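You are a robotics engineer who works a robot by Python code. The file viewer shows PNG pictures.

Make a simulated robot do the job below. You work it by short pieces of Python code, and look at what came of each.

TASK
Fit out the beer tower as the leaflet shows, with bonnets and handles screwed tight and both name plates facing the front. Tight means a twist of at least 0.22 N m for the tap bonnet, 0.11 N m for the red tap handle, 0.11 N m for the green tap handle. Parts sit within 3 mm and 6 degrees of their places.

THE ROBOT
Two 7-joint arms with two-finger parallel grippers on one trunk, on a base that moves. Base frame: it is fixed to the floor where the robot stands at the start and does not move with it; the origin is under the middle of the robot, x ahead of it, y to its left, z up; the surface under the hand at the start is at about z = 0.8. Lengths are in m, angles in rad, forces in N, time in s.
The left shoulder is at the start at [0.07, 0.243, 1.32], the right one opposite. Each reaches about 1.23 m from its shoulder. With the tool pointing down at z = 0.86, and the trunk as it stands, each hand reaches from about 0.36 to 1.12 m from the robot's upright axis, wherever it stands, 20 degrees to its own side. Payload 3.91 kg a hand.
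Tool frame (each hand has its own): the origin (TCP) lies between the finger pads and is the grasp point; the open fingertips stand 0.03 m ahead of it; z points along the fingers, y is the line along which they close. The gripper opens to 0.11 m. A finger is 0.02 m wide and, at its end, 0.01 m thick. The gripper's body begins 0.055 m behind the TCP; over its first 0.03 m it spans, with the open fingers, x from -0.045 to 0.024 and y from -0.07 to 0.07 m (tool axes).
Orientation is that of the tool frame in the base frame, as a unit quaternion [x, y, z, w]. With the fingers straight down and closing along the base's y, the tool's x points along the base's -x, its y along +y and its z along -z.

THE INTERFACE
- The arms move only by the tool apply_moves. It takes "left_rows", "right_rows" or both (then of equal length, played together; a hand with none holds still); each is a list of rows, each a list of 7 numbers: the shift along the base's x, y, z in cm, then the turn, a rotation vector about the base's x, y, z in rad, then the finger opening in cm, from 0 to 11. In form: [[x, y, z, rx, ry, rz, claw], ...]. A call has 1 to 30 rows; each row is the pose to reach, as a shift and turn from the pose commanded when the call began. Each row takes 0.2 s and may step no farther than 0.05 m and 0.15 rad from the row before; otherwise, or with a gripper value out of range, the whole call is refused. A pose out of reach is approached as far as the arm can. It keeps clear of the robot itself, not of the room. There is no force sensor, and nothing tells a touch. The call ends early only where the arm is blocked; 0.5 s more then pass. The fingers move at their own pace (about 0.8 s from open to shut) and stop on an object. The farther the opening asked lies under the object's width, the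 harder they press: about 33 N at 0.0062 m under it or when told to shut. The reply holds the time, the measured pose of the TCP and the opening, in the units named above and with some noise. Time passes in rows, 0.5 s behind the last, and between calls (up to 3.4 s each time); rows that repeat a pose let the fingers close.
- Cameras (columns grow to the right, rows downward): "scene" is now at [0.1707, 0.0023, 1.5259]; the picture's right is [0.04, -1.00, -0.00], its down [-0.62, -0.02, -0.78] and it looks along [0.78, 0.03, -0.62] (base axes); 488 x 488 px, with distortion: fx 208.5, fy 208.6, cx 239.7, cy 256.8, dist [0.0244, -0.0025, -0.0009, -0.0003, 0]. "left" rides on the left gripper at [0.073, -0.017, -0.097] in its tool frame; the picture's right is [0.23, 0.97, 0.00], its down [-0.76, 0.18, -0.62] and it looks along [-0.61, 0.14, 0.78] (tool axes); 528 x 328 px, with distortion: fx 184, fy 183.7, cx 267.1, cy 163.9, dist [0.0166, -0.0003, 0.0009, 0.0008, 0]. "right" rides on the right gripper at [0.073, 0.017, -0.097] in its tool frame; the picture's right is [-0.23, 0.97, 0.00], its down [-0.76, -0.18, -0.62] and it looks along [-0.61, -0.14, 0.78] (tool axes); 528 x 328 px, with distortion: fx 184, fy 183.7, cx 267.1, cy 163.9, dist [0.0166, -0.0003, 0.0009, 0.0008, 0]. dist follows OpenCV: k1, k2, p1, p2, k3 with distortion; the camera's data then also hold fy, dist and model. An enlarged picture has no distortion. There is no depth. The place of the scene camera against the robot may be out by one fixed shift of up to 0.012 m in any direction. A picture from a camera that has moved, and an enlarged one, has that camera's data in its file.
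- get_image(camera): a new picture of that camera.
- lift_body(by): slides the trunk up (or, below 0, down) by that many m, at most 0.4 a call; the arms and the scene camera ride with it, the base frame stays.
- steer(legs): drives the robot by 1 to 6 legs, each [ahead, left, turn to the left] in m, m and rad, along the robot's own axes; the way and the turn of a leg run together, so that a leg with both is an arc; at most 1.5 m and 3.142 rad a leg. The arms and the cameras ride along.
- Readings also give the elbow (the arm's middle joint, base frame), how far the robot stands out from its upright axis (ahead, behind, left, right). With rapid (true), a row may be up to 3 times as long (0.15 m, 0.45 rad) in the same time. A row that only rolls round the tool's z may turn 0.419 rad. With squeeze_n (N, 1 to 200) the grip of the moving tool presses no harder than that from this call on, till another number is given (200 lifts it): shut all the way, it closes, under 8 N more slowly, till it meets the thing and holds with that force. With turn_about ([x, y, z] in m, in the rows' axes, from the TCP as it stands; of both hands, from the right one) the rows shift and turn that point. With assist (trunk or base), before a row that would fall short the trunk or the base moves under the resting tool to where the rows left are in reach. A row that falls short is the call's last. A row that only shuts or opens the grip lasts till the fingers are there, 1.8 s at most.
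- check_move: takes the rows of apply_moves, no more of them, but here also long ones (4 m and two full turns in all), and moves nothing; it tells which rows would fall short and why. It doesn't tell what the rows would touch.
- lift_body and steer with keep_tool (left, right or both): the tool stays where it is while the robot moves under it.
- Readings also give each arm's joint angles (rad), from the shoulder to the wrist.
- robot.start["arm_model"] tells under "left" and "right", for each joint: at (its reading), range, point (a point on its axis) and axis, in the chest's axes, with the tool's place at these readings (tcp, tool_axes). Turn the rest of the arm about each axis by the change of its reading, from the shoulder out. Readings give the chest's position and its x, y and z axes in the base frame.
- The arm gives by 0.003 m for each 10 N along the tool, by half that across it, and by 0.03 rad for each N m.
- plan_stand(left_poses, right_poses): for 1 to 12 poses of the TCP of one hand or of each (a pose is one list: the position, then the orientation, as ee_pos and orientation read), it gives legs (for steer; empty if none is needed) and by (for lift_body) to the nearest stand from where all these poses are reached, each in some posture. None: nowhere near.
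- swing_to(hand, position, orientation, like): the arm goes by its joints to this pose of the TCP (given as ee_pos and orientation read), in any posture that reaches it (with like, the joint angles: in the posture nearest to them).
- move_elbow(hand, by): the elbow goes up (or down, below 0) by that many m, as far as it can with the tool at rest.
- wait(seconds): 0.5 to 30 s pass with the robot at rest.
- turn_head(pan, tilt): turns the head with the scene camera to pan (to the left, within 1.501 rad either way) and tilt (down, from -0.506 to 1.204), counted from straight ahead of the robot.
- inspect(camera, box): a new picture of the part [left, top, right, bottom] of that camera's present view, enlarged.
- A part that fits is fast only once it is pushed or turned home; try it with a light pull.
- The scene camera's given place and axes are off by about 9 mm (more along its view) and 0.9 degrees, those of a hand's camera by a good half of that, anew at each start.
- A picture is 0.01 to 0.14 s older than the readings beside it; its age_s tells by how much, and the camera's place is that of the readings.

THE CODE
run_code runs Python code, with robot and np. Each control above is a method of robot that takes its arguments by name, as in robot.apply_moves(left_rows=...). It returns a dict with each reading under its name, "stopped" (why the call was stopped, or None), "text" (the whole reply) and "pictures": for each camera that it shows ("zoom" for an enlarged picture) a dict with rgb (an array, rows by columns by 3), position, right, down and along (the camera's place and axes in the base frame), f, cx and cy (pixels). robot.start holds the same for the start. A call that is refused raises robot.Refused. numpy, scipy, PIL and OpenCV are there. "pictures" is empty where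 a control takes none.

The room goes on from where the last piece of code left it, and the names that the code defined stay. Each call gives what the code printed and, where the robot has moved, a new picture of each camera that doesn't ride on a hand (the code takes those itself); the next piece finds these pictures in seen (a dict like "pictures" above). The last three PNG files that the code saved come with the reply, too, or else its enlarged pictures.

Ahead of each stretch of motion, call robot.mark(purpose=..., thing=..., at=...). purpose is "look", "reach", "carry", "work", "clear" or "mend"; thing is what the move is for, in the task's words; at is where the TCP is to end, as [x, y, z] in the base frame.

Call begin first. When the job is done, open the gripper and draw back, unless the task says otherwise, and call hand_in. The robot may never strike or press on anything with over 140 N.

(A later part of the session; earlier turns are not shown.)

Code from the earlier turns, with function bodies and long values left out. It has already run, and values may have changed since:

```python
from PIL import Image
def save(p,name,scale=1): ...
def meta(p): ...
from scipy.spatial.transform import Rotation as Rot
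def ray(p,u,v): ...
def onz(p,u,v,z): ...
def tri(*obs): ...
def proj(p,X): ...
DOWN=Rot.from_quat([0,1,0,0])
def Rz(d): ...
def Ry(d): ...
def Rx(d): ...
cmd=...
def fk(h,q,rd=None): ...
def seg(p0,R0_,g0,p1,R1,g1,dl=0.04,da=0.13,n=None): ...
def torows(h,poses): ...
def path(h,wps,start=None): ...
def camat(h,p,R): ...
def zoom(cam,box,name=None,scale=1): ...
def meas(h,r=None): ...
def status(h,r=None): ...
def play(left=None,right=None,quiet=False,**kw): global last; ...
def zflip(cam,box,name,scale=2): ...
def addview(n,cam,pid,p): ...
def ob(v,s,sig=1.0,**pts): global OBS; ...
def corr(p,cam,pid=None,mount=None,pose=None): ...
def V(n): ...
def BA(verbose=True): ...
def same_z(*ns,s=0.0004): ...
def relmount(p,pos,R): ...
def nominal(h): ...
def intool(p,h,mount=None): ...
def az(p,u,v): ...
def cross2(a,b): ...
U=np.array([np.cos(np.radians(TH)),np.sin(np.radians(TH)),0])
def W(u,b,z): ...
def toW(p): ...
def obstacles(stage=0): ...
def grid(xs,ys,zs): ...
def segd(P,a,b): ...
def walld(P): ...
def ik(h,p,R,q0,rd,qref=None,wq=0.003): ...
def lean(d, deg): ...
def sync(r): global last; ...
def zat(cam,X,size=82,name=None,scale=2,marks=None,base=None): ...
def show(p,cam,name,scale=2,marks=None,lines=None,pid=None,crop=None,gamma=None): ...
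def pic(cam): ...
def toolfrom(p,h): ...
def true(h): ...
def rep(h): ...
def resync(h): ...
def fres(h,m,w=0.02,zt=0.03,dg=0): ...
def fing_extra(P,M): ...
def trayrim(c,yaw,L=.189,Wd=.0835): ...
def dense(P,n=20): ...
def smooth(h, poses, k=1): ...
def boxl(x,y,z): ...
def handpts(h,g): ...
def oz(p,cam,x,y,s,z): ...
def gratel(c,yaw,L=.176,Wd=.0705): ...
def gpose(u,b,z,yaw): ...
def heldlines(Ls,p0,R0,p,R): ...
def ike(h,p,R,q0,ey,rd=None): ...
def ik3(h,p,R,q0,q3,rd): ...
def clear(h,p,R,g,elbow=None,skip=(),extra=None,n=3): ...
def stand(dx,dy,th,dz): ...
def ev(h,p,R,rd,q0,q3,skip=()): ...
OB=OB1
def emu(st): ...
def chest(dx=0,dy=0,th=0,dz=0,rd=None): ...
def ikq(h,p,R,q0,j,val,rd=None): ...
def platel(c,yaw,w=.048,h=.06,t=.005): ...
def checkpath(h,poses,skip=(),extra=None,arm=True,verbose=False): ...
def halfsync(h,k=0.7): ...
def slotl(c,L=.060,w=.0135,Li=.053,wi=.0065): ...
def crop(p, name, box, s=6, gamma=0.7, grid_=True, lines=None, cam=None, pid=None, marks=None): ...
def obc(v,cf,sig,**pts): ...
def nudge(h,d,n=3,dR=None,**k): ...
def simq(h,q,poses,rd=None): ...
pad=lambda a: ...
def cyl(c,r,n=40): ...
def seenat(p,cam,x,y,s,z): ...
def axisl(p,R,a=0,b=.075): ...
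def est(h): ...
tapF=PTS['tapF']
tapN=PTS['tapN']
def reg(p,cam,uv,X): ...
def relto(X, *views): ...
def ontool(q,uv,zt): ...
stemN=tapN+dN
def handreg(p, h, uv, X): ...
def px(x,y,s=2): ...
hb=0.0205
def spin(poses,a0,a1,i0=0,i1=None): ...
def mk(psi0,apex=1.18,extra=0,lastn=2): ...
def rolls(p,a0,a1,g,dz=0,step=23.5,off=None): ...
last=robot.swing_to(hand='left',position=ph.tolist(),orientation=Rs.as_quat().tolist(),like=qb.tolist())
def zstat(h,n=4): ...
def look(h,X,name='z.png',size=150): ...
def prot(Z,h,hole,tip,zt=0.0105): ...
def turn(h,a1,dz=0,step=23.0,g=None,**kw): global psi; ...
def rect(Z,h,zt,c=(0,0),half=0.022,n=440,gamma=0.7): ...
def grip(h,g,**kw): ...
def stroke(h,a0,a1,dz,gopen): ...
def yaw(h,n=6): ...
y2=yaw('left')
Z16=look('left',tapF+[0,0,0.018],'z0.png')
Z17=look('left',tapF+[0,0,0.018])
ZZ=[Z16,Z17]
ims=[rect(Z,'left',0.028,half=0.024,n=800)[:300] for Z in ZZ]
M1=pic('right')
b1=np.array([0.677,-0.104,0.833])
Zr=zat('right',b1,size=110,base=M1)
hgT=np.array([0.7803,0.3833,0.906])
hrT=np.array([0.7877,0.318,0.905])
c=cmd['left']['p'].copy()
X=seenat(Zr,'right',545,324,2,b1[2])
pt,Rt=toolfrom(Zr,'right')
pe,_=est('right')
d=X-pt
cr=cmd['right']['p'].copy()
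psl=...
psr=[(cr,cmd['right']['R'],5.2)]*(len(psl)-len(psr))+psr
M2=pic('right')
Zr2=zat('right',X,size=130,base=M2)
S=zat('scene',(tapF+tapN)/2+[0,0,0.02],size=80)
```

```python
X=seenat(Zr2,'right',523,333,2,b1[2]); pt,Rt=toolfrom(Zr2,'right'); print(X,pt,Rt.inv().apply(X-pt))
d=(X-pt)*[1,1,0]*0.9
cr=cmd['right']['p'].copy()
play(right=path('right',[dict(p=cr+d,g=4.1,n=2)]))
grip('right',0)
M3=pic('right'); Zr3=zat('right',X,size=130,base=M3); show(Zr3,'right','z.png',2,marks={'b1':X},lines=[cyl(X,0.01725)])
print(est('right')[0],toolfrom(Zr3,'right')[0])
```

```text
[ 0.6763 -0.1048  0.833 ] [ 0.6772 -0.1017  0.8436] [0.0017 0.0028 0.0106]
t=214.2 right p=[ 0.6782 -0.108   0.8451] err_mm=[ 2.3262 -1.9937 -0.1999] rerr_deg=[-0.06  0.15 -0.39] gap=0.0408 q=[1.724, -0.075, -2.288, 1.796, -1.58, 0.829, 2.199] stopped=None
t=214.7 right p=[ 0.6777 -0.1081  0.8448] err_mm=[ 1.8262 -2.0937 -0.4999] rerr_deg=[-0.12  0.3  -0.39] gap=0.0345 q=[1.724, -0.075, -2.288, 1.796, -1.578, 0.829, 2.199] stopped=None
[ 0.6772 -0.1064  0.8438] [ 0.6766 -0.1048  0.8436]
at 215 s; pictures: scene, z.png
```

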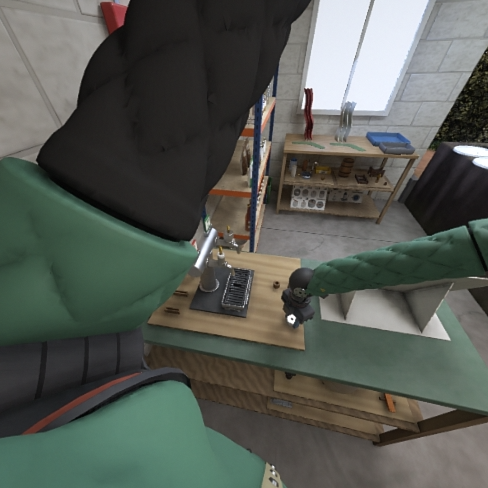

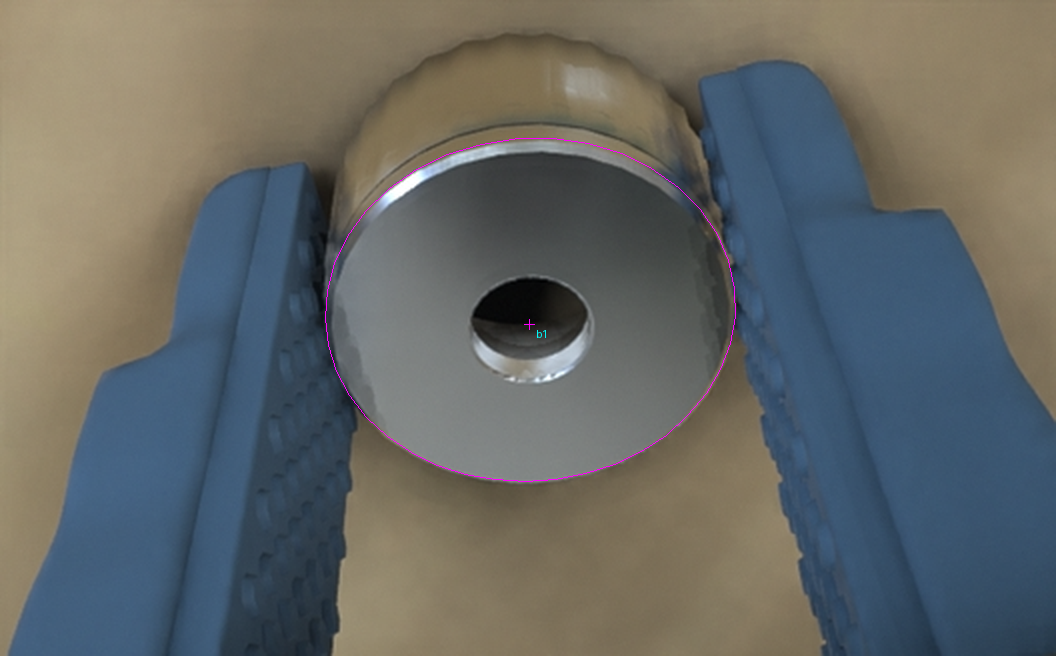

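```python
qt=intool(Zr3,'right'); btr=ontool(qt,px(531,329),0.0108); print('bonnet top in tool',btr)
OB['bonF']=(tapF+[0,0,-0.004],tapF+[0,0,0.004],0.02)
cr=cmd['right']['p'].copy()
psi0=250; Rs=Rz(psi0)*DOWN
hov=stemN+[0,0,0.012+hb]-Rs.apply(btr); print(hov,stemN)
psr=smooth('right',path('right',[dict(p=cr+[0,0,0.035],dl=0.02),dict(p=(0.68,-0.04,1.03),dl=0.04),dict(p=(0.69,0.085,1.16),dl=0.04),dict(p=hov+[0,0,0.022],dl=0.03),dict(p=hov,dl=0.012)]))
psr=spin(psr,133,psi0,1,len(psr)-2); print(len(psr),(psi0-133)/(len(psr)-2))
checkpath('right',psr,skip=('leverN',))
print(robot.check_move(right_rows=torows('right',psr))['text'][:300])
dn=psr+[(hov-[0,0,0.055],Rs,0)]
t1=dn+[(dn[-1][0],Rz(a)*DOWN,0) for a in np.arange(230,89,-20)]
print(len(t1),robot.check_move(right_rows=torows('right',t1))['text'][:300])
checkpath('right',t1+[(dn[-1][0],Rz(a)*DOWN,4.6) for a in np.arange(110,421,20)],skip=('leverN','tapN','bodyN','sp1N'))
```

```text
bonnet top in tool [-0.0008  0.0003  0.0108]
[0.6983 0.1582 1.1388] [0.6983 0.1574 1.0955]
17 7.8
rows 17 clear [(50, 'tip', 'tapN', 16), (54, 'cam', 'leaf', 2), (61, 'tip', 'plateN', 16), (65, 'cable', 'leaf', 2), (71, 'forearm', 'leaf', 0), (72, 'finger', 'plateN', 16)] q_end [ 1.86 -0.32 -1.75  1.59 -1.29  1.3   0.18] elbow [ 0.58 -0.31  1.45] elbow-wall 0.877
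every row is in reach
26 every row is in reach
rows 42 clear [(20, 'tip', 'bar', 29), (33, 'tip', 'slotN', 29), (34, 'body', 'plateN', 19), (35, 'finger', 'plateN', 30), (43, 'tip', 'sp2N', 27), (50, 'box', 'plateN', 24)] q_end [ 1.66 -0.31 -1.71  1.59 -1.49  1.4  -2.58] elbow [ 0.6  -0.33  1.35] elbow-wall 0.838
at 215 s; pictures: scene
```

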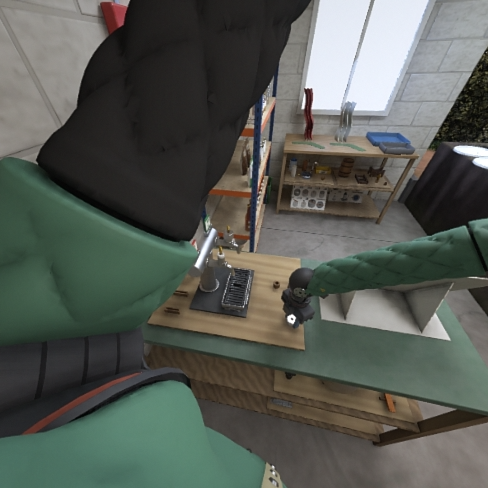

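```python
robot.mark(purpose='carry',thing='tap bonnet',at=[float(tapN[0]),float(tapN[1]),1.082])
play(right=psr); psi=250
M4=pic('right'); Zr4=zat('right',stemN+[0,0,-0.01],size=140,base=M4); show(Zr4,'right','z.png',2,marks={'stemN':stemN,'tapN':tapN},lines=[cyl(tapN+[0,0,0.008],0.01125)],gamma=0.8)
Sr4=zat('scene',stemN,size=50); show(Sr4,'scene','s.png',2,marks={'stemN':stemN,'tapN':tapN},gamma=0.8)
print(est('right')[0],toolfrom(Zr4,'right')[0])
```

```text
t=218.6 right p=[0.6988 0.1567 1.1383] err_mm=[ 0.5207 -1.5081 -0.5267] rerr_deg=[ 0.07 -0.09 -0.2 ] gap=0.0345 q=[1.868, -0.318, -1.758, 1.592, -1.297, 1.288, 0.183] stopped=None
[0.6991 0.1566 1.1372] [0.6993 0.1565 1.137 ]
at 219 s; pictures: scene, z.png, s.png
```

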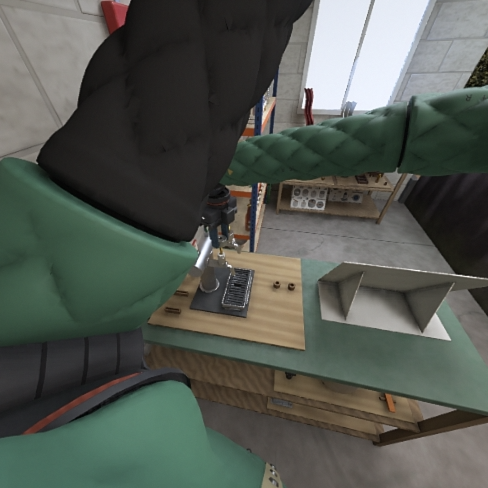

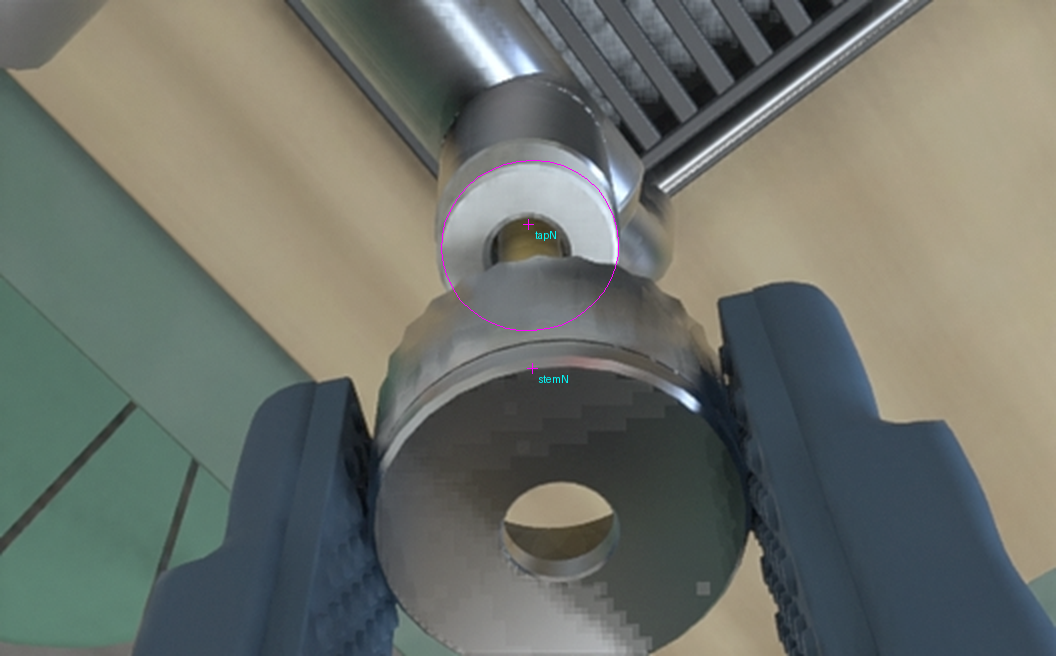

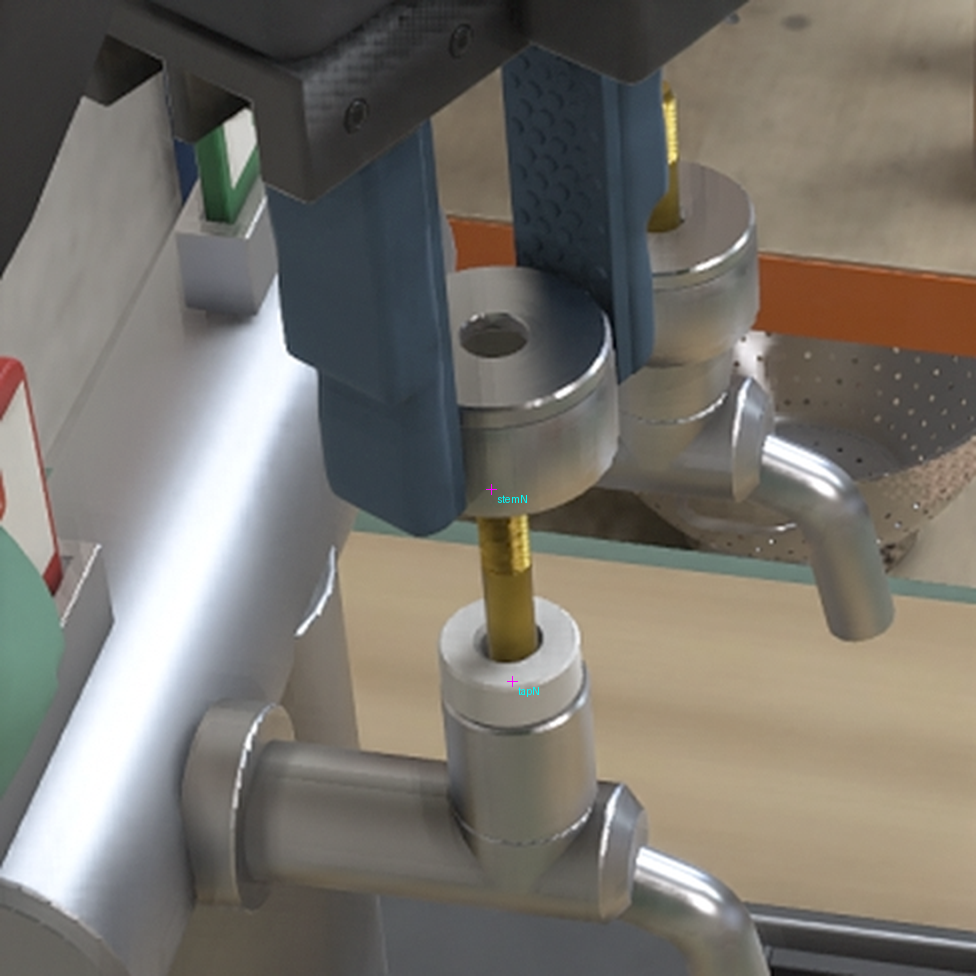

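```python
qt=intool(Zr4,'right'); btr=ontool(qt,px(560,531),0.0108); print(btr)
pe,Re=est('right'); top=pe+Re.apply(btr); print('top - stem',((top-stemN)*1000).round(2))
pt,Rt,q=handreg(Zr4,'right',px(528,250),tapN+[0,0.0003,0.008]); top2=pt+Rt.apply(btr); print('by washer',((top2-stemN)*1000).round(2))
print('scene',((seenat(Sr4,'scene',494,335,2,top[2])-stemN)*1000).round(2))
d=stemN+[0,0,0.0065]-(top+top2)/2; print(d)
nudge('right',d,n=4)
M5=pic('right'); Zr5=zat('right',stemN+[0,0,-0.008],size=140,base=M5); show(Zr5,'right','z.png',2,marks={'stemN':stemN,'tapN':tapN},gamma=0.8)
Sr5=zat('scene',stemN-[0,0,0.012],size=45); show(Sr5,'scene','s.png',2,marks={'stemN':stemN,'tapN':tapN},gamma=0.8)
print(est('right')[0],toolfrom(Zr5,'right')[0])
```

```text
[-0.0006  0.0003  0.0108]
top - stem [ 0.86 -1.41 30.91]
by washer [ 1.46 -1.13 30.91]
scene [ 0.33 -2.46 30.91]
[-0.0012  0.0013 -0.0244]
t=219.7 right p=[0.6974 0.1568 1.1115] err_mm=[ 0.2819 -2.6754 -2.9185] rerr_deg=[ 0.07 -0.09 -0.2 ] gap=0.0345 q=[1.845, -0.328, -1.785, 1.593, -1.319, 1.265, 0.194] stopped=None
[0.6977 0.1577 1.112 ] [0.698  0.1586 1.1134]
at 220 s; pictures: scene, z.png, s.png
```

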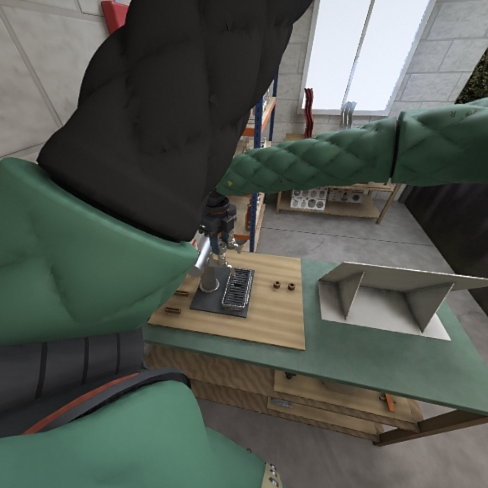

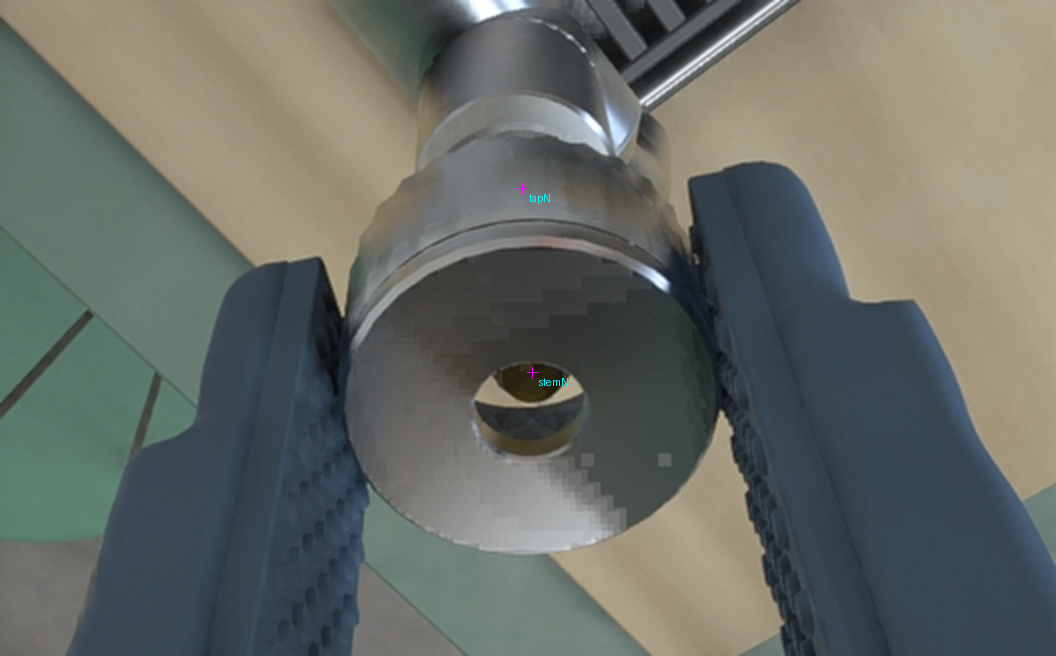

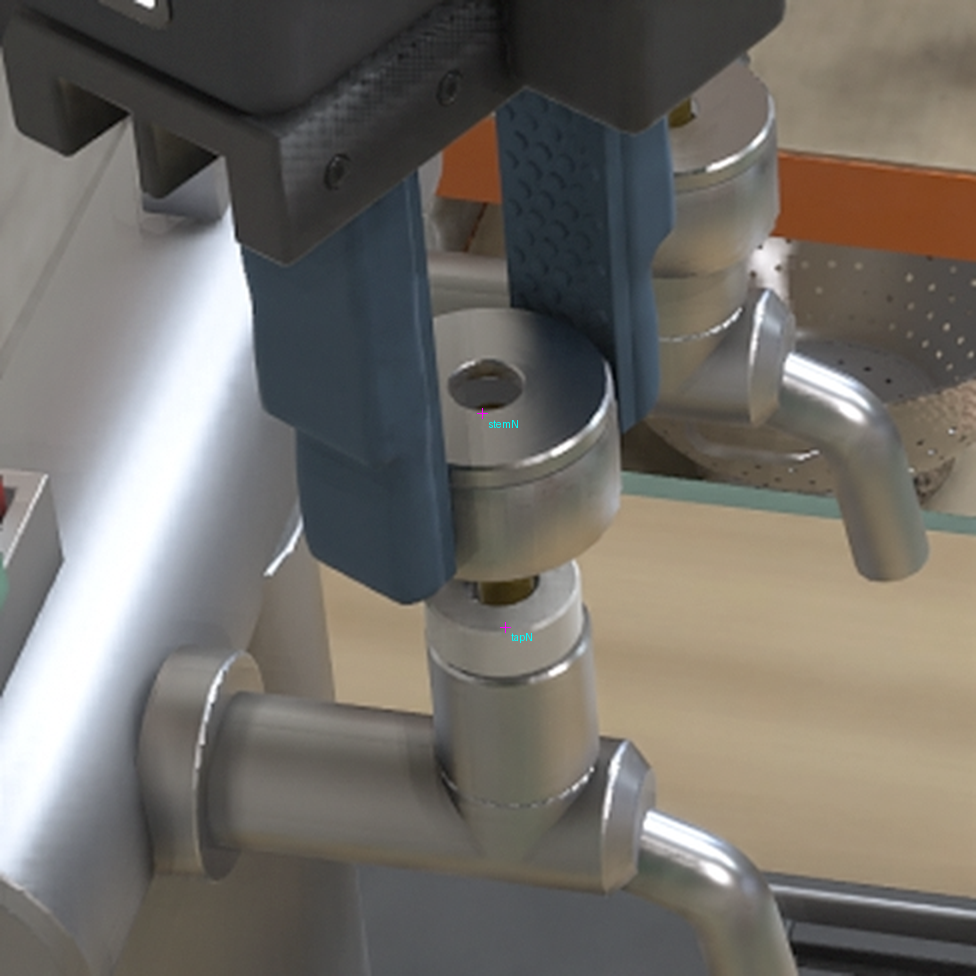

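```python
cr=cmd['right']['p'].copy()
play(right=path('right',[dict(p=cr+[0,0,-0.008],n=3),dict(p=cr+[0,0,-0.0275],n=5)]))
Zr6=look('right',tapN+[0,0,0.018])
Sr6=zat('scene',tapN+[0,0,0.012],size=45); show(Sr6,'scene','s.png',2,gamma=0.8)
```

```text
t=221.6 right p=[0.698  0.1582 1.0854] err_mm=[ 0.8819 -1.2754 -1.5185] rerr_deg=[-0.03 -0.16 -0.2 ] gap=0.0345 q=[1.819, -0.339, -1.817, 1.588, -1.344, 1.243, 0.199] stopped=None
est [0.6984 0.1593 1.0854] reading [0.698  0.1582 1.0854] cmd [0.6971 0.1595 1.0869] dz mm -1.5
at 222 s; pictures: scene, z.png, s.png
```

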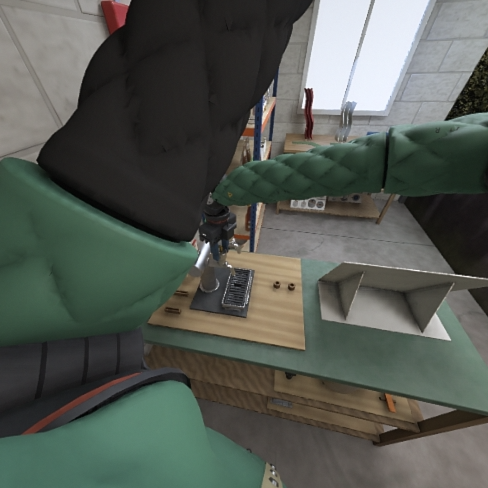

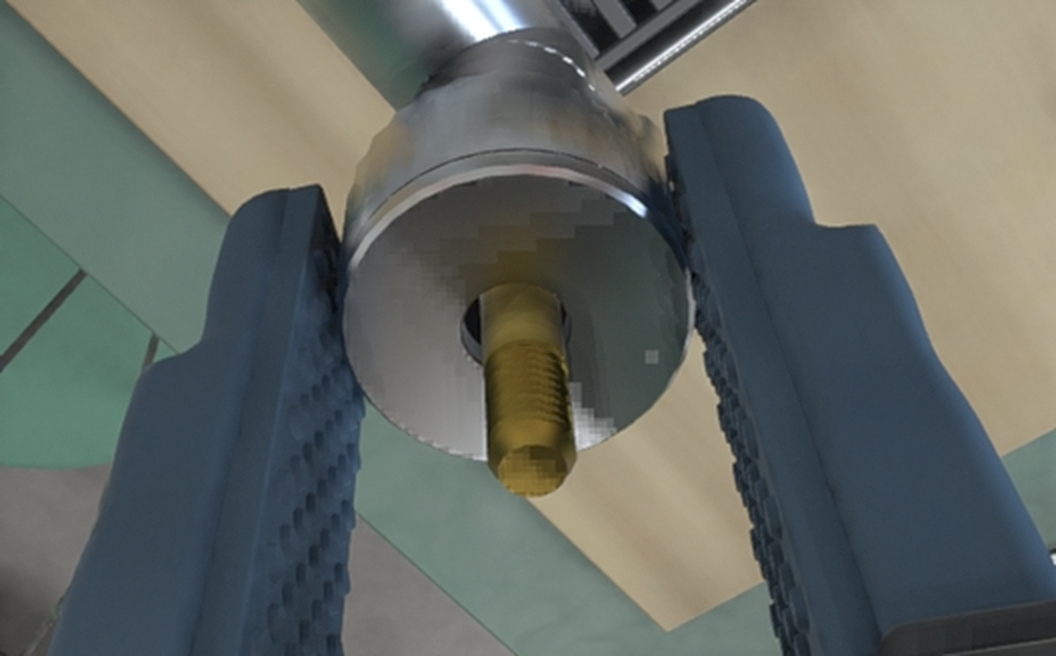

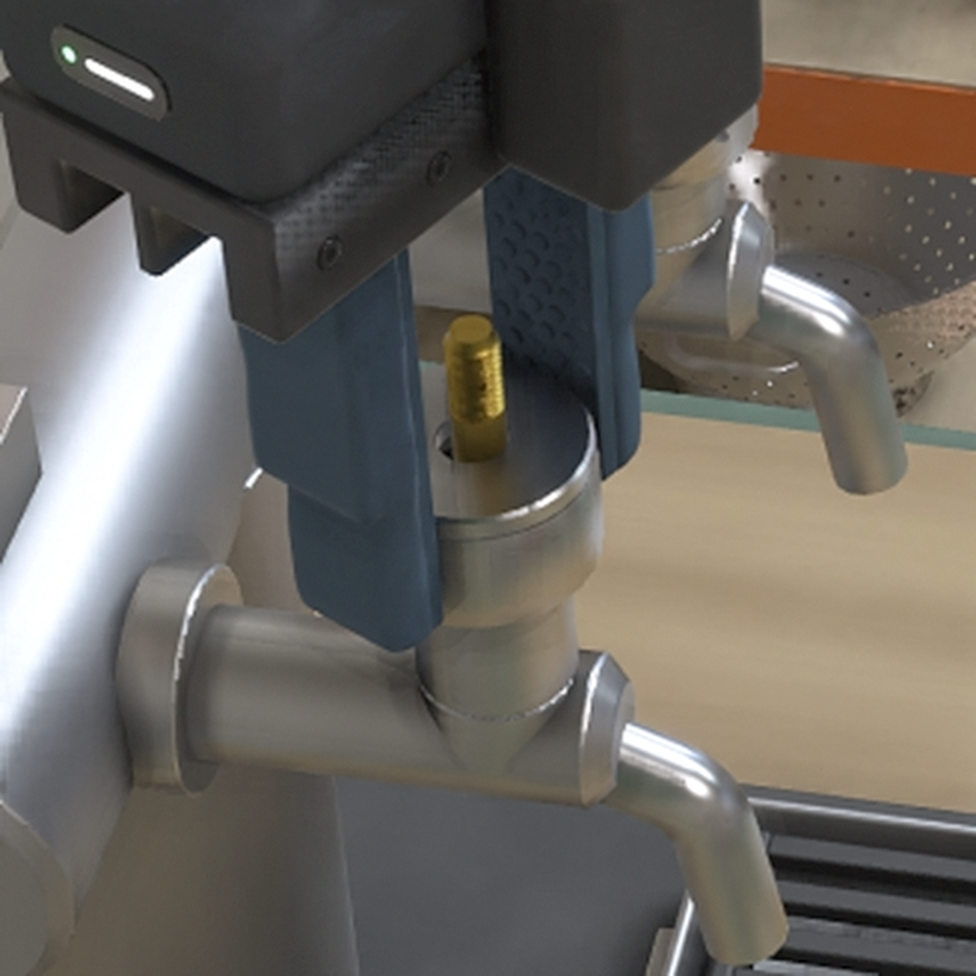

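```python
print(prot(Zr6,'right',(516,326),(531,470),0.0108))
nudge('right',(0,-0.0009,-0.0058),n=3)
Zr7=look('right',tapN+[0,0,0.018])
Sr7=zat('scene',tapN+[0,0,0.012],size=45); show(Sr7,'scene','s.png',2,gamma=0.8)
```

```text
(array([-0.0004,  0.0003,  0.0108]), np.float64(21.75), np.float64(0.47))
t=222.5 right p=[0.6985 0.1586 1.0838] err_mm=[1.3819 0.0246 2.6815] rerr_deg=[-0.  -0.  -0.2] gap=0.0342 q=[1.813, -0.339, -1.82, 1.583, -1.342, 1.243, 0.195] stopped=None
est [0.698  0.1589 1.0834] reading [0.6985 0.1586 1.0838] cmd [0.6971 0.1586 1.0811] dz mm 2.3
at 223 s; pictures: scene, z.png, s.png
```

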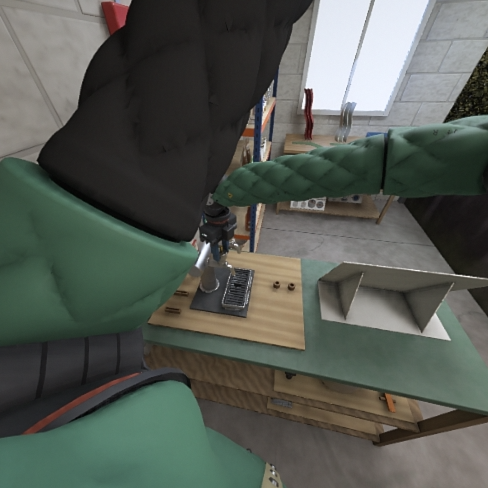

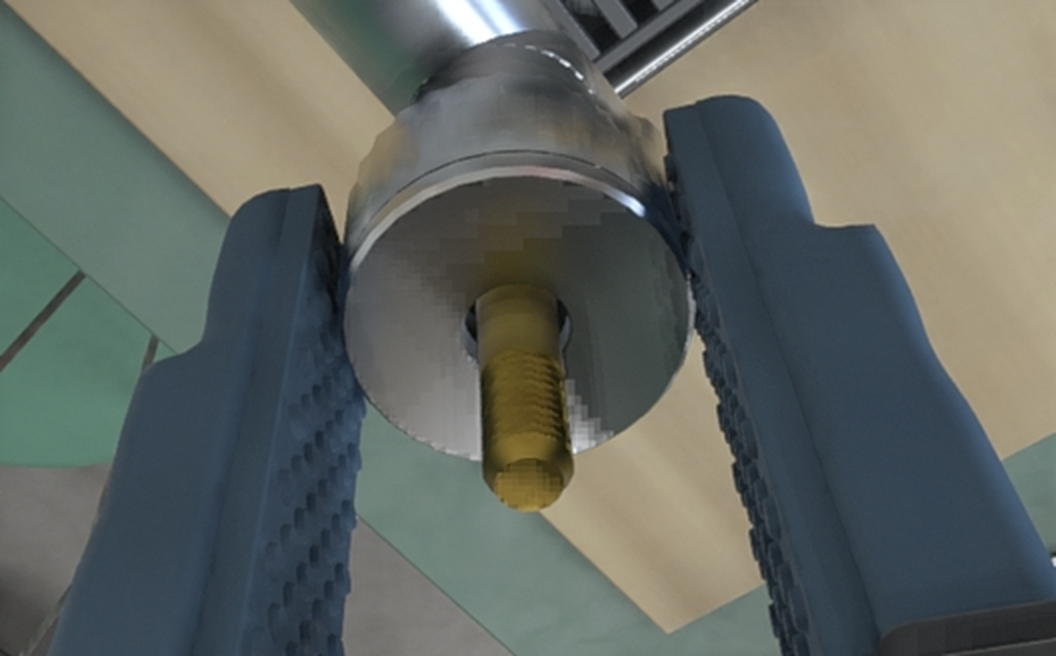

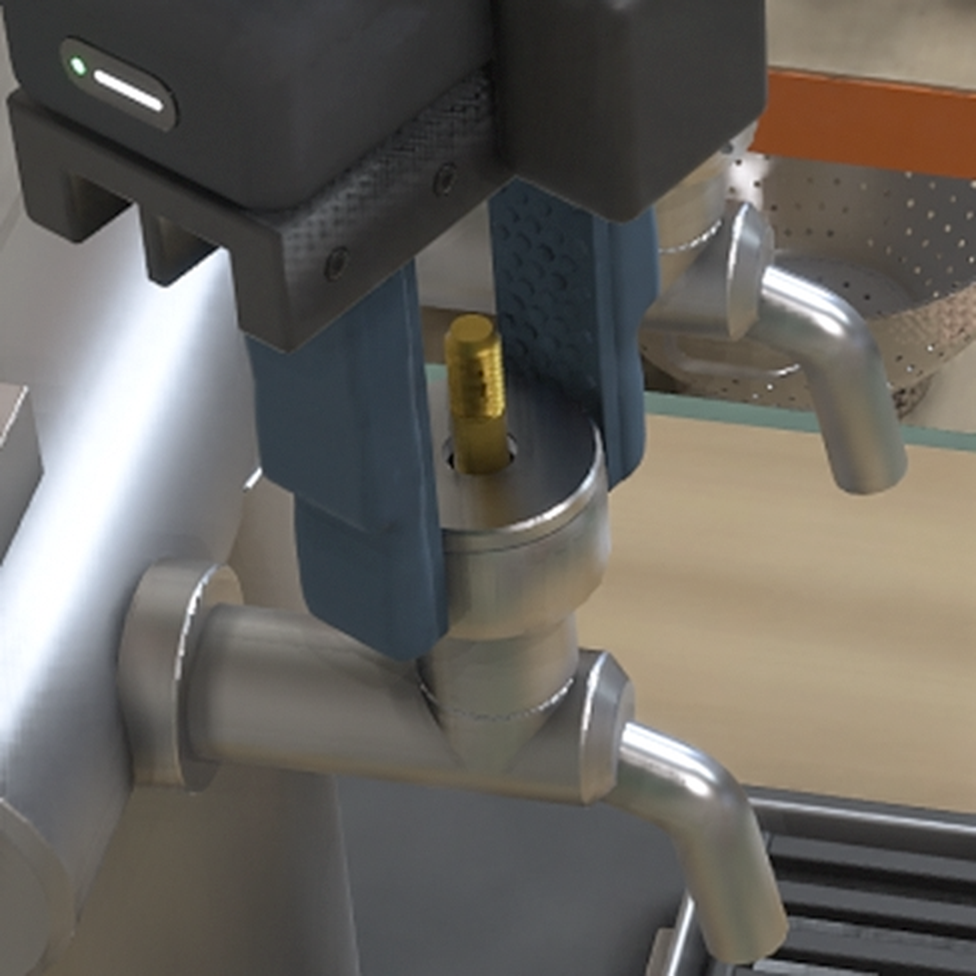

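```python
print(prot(Zr7,'right',(517,328),(528,484),0.0106))
robot.mark(purpose='work',thing='tap bonnet',at=[float(tapN[0]),float(tapN[1]),1.078])
turn('right',92,dz=0.0004)
Zr8=look('right',tapN+[0,0,0.018])
Sr8=zat('scene',tapN+[0,0,0.012],size=45); show(Sr8,'scene','s.png',2,gamma=0.8)
print(last["right joints allow a turn about the tool's z of"])
c=cmd['right']; print(robot.check_move(right_rows=torows('right',[(c['p'],Rz(a)*c['R'],4.6) for a in np.arange(22,331,22)]))['text'][:300])
```

```text
(array([-0.0005,  0.0003,  0.0106]), np.float64(23.15), np.float64(0.06))
t=224.4 right p=[0.6979 0.1564 1.0837] err_mm=[ 0.7819 -2.1754  2.1815] rerr_deg=[-0.41  0.24 -0.22] gap=0.0344 q=[2.025, -0.407, -1.969, 1.581, -1.1, 1.038, 2.866] stopped=None
est [0.6972 0.1562 1.0824] reading [0.6979 0.1564 1.0837] cmd [0.6971 0.1586 1.0815] dz mm 0.9
[0.175, -5.934]
right hand would fall short: row 9, 10, 11, 12, 13, 14, 15 (row 9: joint 2, 7 at its end (1 is at the shoulder); short by 0.001 m and 2.67 rad; another posture of the arm reaches the last pose; with assist the robot looks for a place from which the rows are in reach)
at 224 s; pictures: scene, z.png, s.png
```

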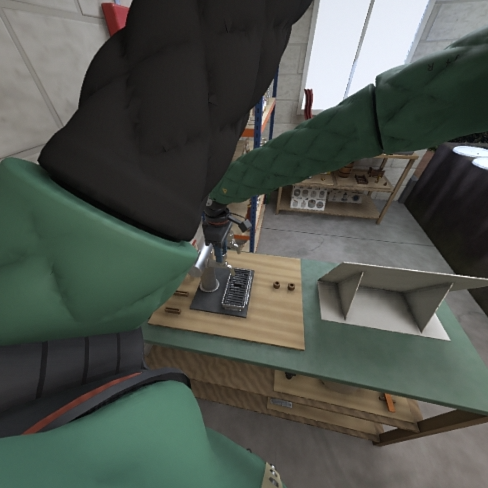

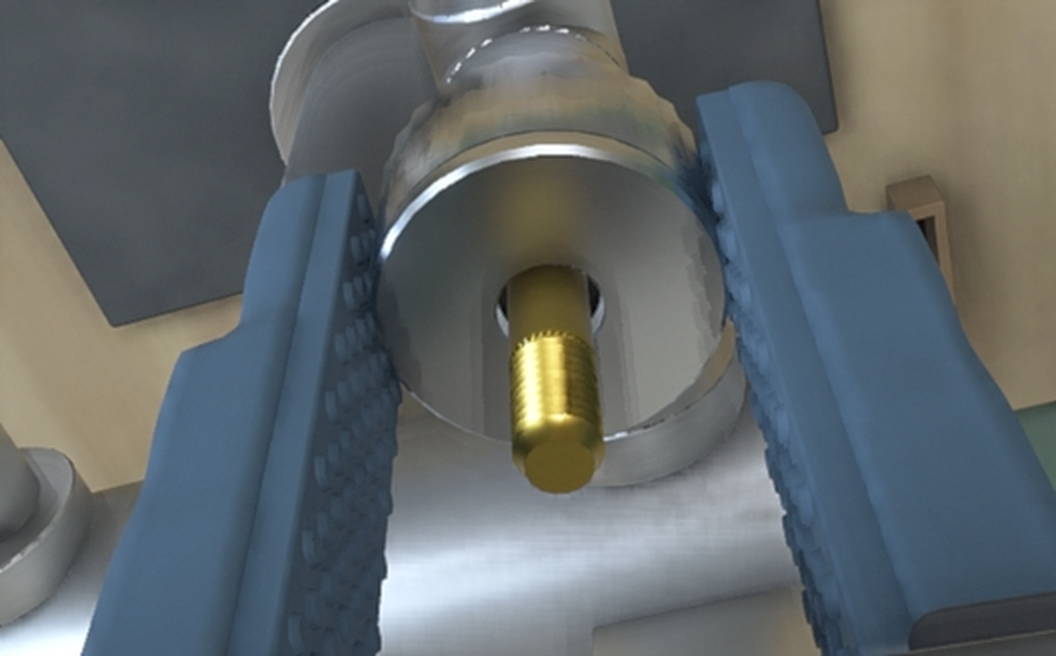

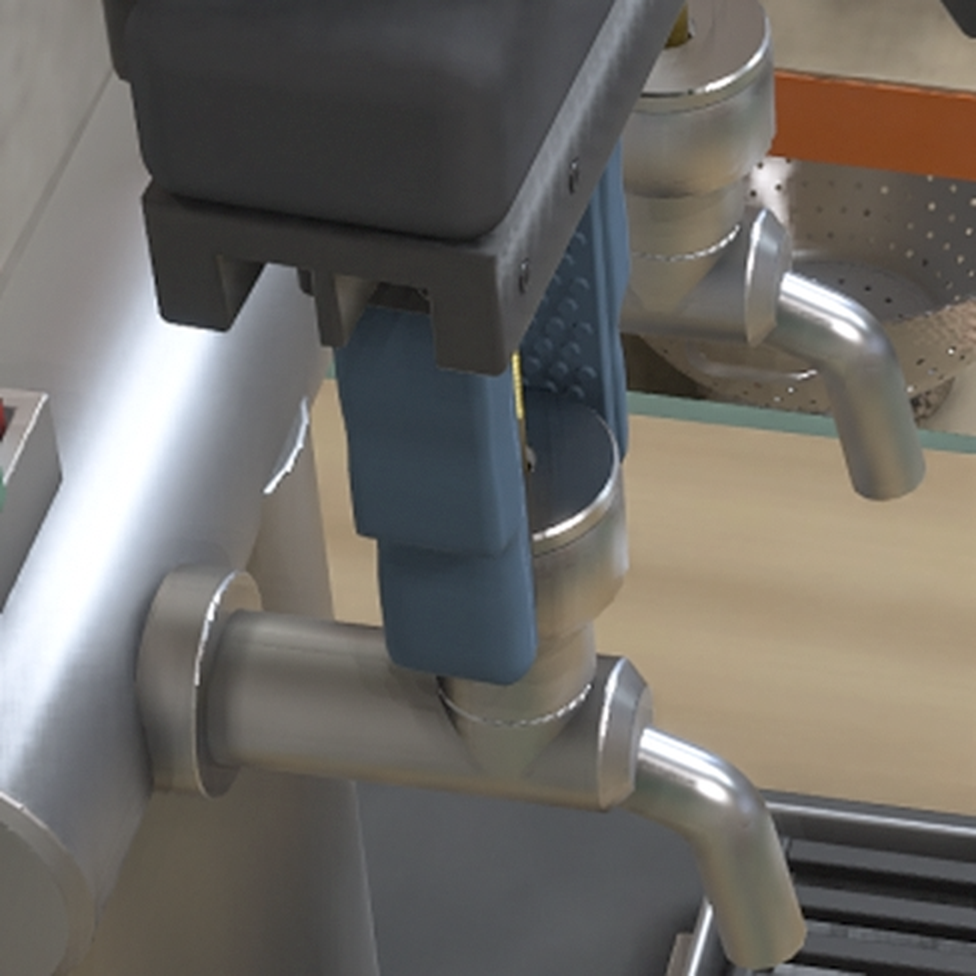

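```python
print(prot(Zr8,'right',(551,307),(559,467),0.0106))
r=robot.check_move(right_rows=[[0,0,0,0,0,float(np.radians(a)),4.6] for a in np.arange(22,331,22)]); print(r['text'][:300])
if 'every row' in r['text']:
    grip('right',4.6,quiet=True); turn('right',422); grip('right',0)
    Zr9=look('right',tapN+[0,0,0.018],'z0.png')
    turn('right',92,dz=-0.0012)
    Zr10=look('right',tapN+[0,0,0.018])
```

```text
(array([0.0003, 0.0004, 0.0106]), np.float64(23.7), np.float64(0.2))
every row is in reach
t=228.6 right p=[0.6976 0.158  1.0811] err_mm=[ 0.4819 -0.5754 -0.4185] rerr_deg=[0.04 0.16 0.01] gap=0.046 q=[1.662, -0.309, -1.71, 1.588, -1.494, 1.401, -2.784] stopped=None
t=229.5 right p=[0.6985 0.1571 1.0807] err_mm=[ 1.3819 -1.4754 -0.8185] rerr_deg=[-0.12  0.2  -0.15] gap=0.0342 q=[1.662, -0.309, -1.71, 1.587, -1.494, 1.401, -2.782] stopped=None
est [0.6983 0.1577 1.0801] reading [0.6985 0.1571 1.0807] cmd [0.6971 0.1586 1.0815] dz mm -1.4
t=233.0 right p=[0.6983 0.157  1.0793] err_mm=[ 1.1819 -1.5754 -1.0185] rerr_deg=[-0.25  0.24 -0.54] gap=0.0342 q=[1.997, -0.398, -1.953, 1.583, -1.134, 1.056, 2.889] stopped=None
est [0.6975 0.1569 1.0792] reading [0.6983 0.157  1.0793] cmd [0.6971 0.1586 1.0803] dz mm -1.1
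at 233 s; pictures: scene, z0.png, z.png
```

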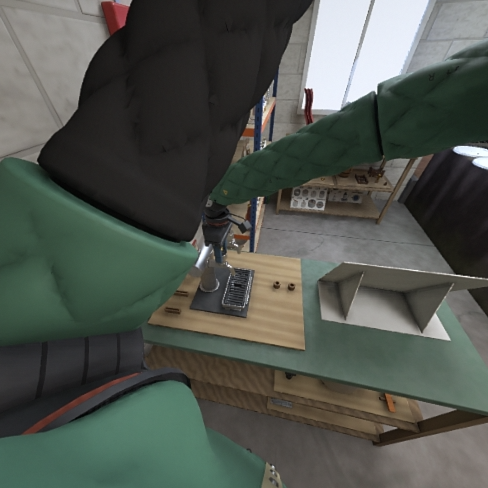

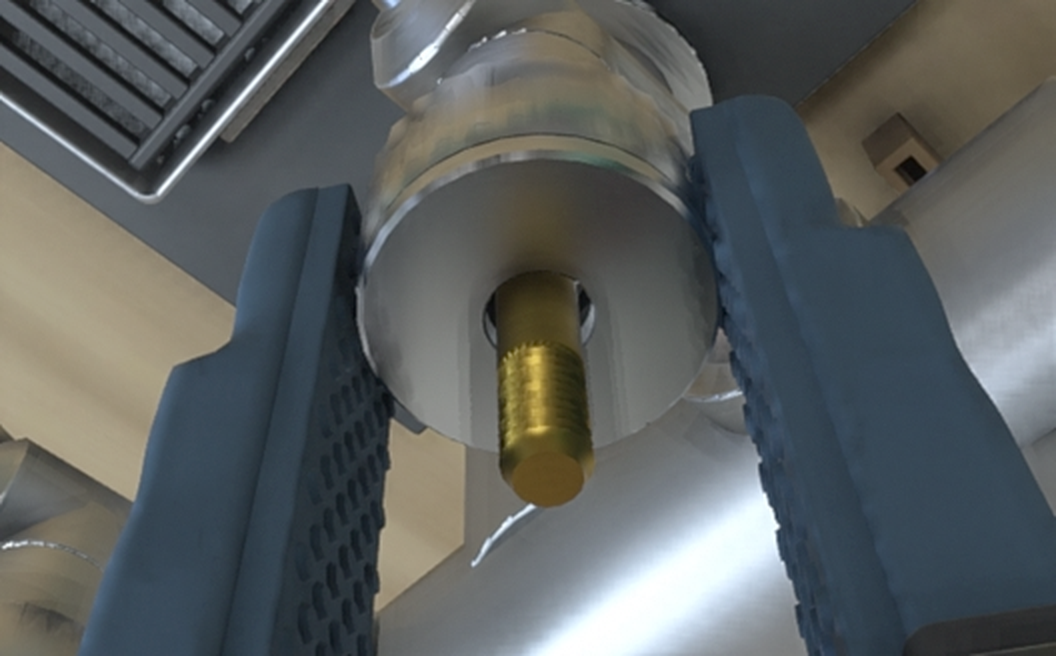

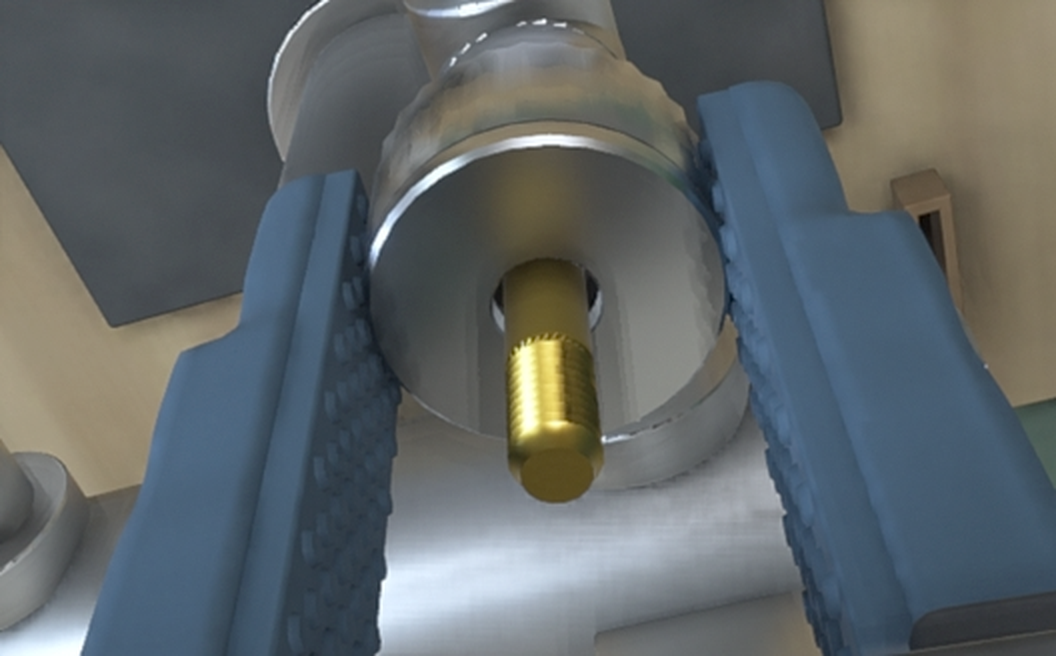

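```python
print(prot(Zr9,'right',(539,313),(549,479),0.0083),prot(Zr10,'right',(546,300),(557,475),0.0083))
stroke('right',422,92,-0.0012,4.6)
Zr11=look('right',tapN+[0,0,0.018])
```

```text
(array([0.0028, 0.0003, 0.0083]), np.float64(24.0), np.float64(0.02)) (array([0.0026, 0.0003, 0.0083]), np.float64(25.1), np.float64(0.03))
t=238.6 right p=[0.6986 0.1571 1.0804] err_mm=[ 1.4819 -1.4754  0.0815] rerr_deg=[-0.31  0.08  0.01] gap=0.0342 q=[1.648, -0.311, -1.712, 1.585, -1.508, 1.407, -2.78] stopped=None
t=242.2 right p=[0.6974 0.1568 1.0785] err_mm=[ 0.2819 -1.7754 -0.6185] rerr_deg=[ 0.16 -0.16 -0.38] gap=0.0342 q=[1.984, -0.391, -1.944, 1.588, -1.154, 1.061, 2.899] stopped=None
est [0.6979 0.1574 1.0776] reading [0.6974 0.1568 1.0785] cmd [0.6971 0.1586 1.0791] dz mm -1.6
at 242 s; pictures: scene, z.png
```

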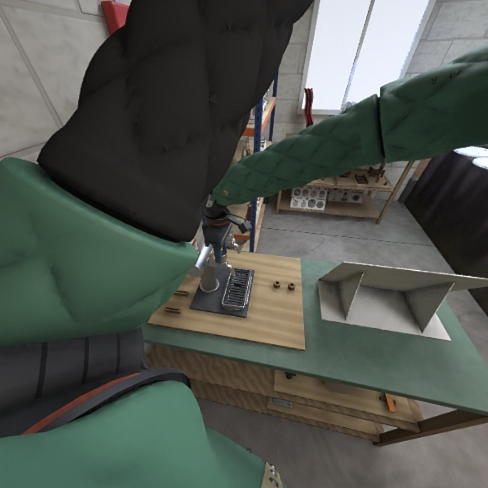

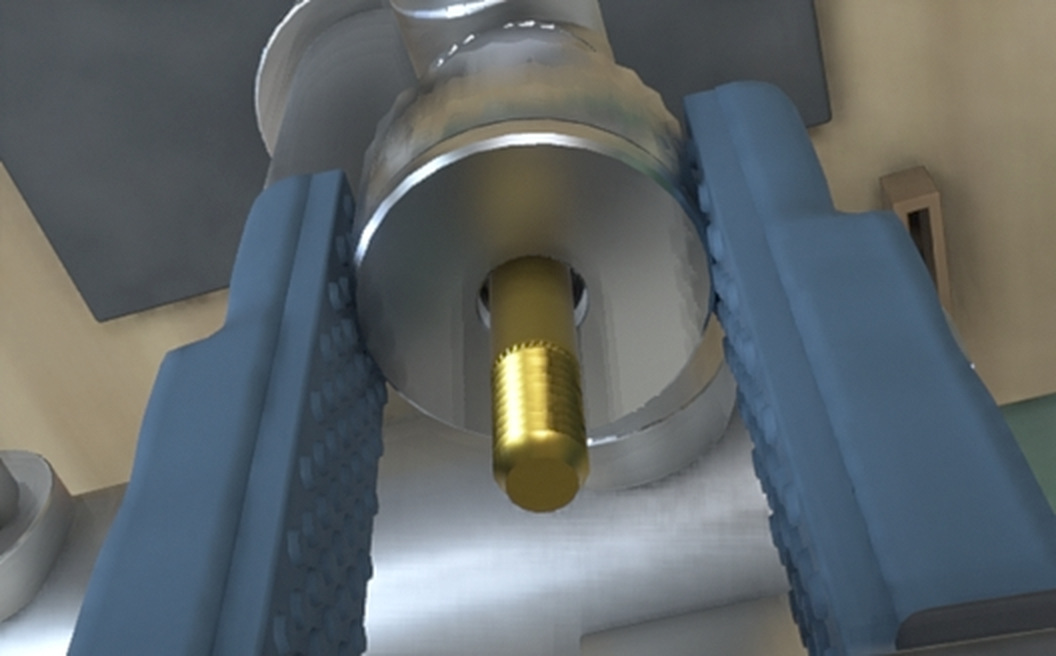

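```python
print(prot(Zr11,'right',(532,297),(543,485),0.0083))
def yawerr(h):
    pt,Rt=true(h); a=(Rt*cmd[h]['R'].inv()).as_rotvec()[2]; b=(meas(h)[1]*cmd[h]['R'].inv()).as_rotvec()[2]; return (a+b)/2
grip('right',4.6,quiet=True); y0=yawerr('right')
c=cmd['right']; n=15
play(right=[(c['p']+np.array([0,-0.0012,0])*(i+1)/n,Rz(330*(i+1)/n)*c['R'],4.6) for i in range(n)]); psi=422
grip('right',0)
turn('right',232,dz=-0.0007)
print('baseline',np.degrees(y0),'torque',(yawerr('right')-y0)/0.03)
for k in range(10):
    turn('right',psi-14,step=7.1,quiet=True); T=(yawerr('right')-y0)/0.03
    print(psi,'torque %.2f'%T,'gap',last['right_finger_gap'])
    if T>0.5: break
Zr12=look('right',tapN+[0,0,0.018])
```

```text
(array([0.003 , 0.0004, 0.0083]), np.float64(26.65), np.float64(0.03))
t=246.6 right p=[0.6989 0.1568 1.0785] err_mm=[ 1.7819 -0.5754 -0.6185] rerr_deg=[-0.28  0.24 -0.15] gap=0.0457 q=[1.644, -0.309, -1.714, 1.583, -1.51, 1.408, -2.782] stopped=None
t=247.5 right p=[0.6984 0.1567 1.0785] err_mm=[ 1.2819 -0.6754 -0.6185] rerr_deg=[0.1  0.06 0.1 ] gap=0.0343 q=[1.644, -0.307, -1.712, 1.585, -1.51, 1.407, -2.784] stopped=None
t=249.8 right p=[0.6982 0.1555 1.0785] err_mm=[ 1.0819 -1.8754  0.0815] rerr_deg=[ 0.05 -0.36 -0.3 ] gap=0.0343 q=[1.77, -0.326, -1.799, 1.593, -1.396, 1.276, 0.527] stopped=None
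baseline -0.0674904935324424 torque -0.15813232278070338
218 torque -0.13 gap 0.0343
204 torque -0.24 gap 0.0343
190 torque -0.08 gap 0.0343
176 torque -0.07 gap 0.0343
162 torque 0.13 gap 0.0343
148 torque 0.53 gap 0.0344
est [0.6974 0.1562 1.0775] reading [0.6984 0.1558 1.0782] cmd [0.6971 0.1574 1.0784] dz mm -0.9
at 254 s; pictures: scene, z.png
```

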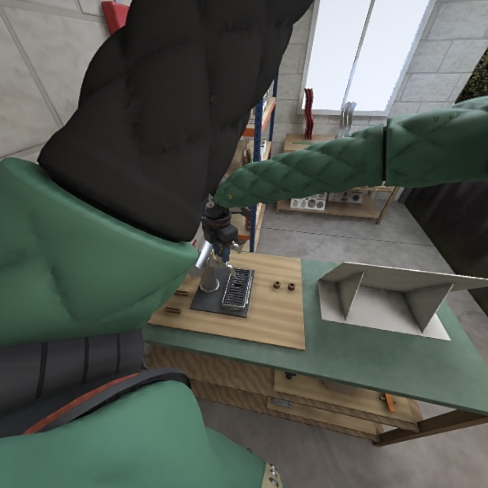

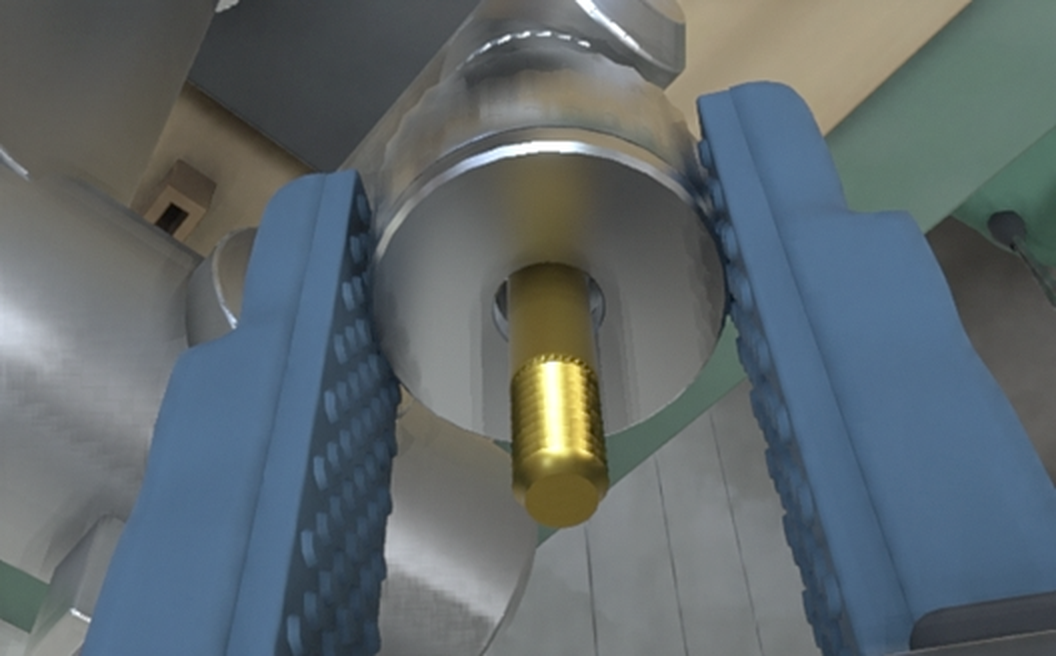

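```python
print(prot(Zr12,'right',(550,304),(562,499),0.0083))
LH=pic('left'); ZH=zat('left',(hgT+hrT)/2-[0,0,0.04],size=130,base=LH); show(ZH,'left','z.png',2,marks={'hg':hgT,'hr':hrT},gamma=0.8)
OB['bonN']=(tapN+[0,0,-0.004],tapN+[0,0,0.004],0.02)
Rg=Rz(-96)*DOWN
psl=smooth('left',path('left',[dict(p=hgT+[0,0.004,0.16],R=Rg,g=5.0),dict(p=hgT+[0,0,0.05],dl=0.03)]))
checkpath('left',psl+path('left',[dict(p=hgT)],start=psl[-1]),skip=('hg',))
cr=cmd['right']['p'].copy()
Rv=Rot.from_rotvec(np.radians(38)*np.array(U))*Rz(96)*DOWN
pv=np.array([0.765,-0.055,1.175])
psr=smooth('right',path('right',[dict(p=cr+[0,0,0.06],g=4.6,dl=0.025),dict(p=cr+[0.015,-0.06,0.095],R=Rz(135)*DOWN,g=6),dict(p=pv,R=Rv,g=9)]))
checkpath('right',psr,skip=('bonN','leverN','tapN'))
print(robot.check_move(right_rows=torows('right',psr))['text'][:300], len(psl),len(psr), Rv.apply([0,0,1]))
```

```text
(array([0.0021, 0.0006, 0.0083]), np.float64(27.4), np.float64(0.05))
rows 10 clear [(44, 'tip', 'hr', 9), (47, 'finger', 'hr', 9), (53, 'box', 'bar', 7), (69, 'body', 'bar', 7), (83, 'box', 'slotF', 5), (86, 'box', 'plateF', 4)] q_end [ 1.99  0.25  2.34  2.05  1.53  0.62 -0.2 ] elbow [0.77 0.09 1.5 ] elbow-wall 0.5
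rows 13 clear [(36, 'tip', 'bodyN', 0), (41, 'tip', 'bar', 0), (43, 'tip', 'sp1N', 0), (49, 'tip', 'plateN', 1), (50, 'finger', 'plateN', 1), (66, 'tip', 'slotN', 2)] q_end [ 1.72  0.21 -1.72  1.74 -0.98  0.92  2.34] elbow [ 0.5  -0.59  1.39] elbow-wall 0.863
every row is in reach 8 13 [-0.0665  0.6121 -0.788 ]
at 254 s; pictures: scene, z.png
```

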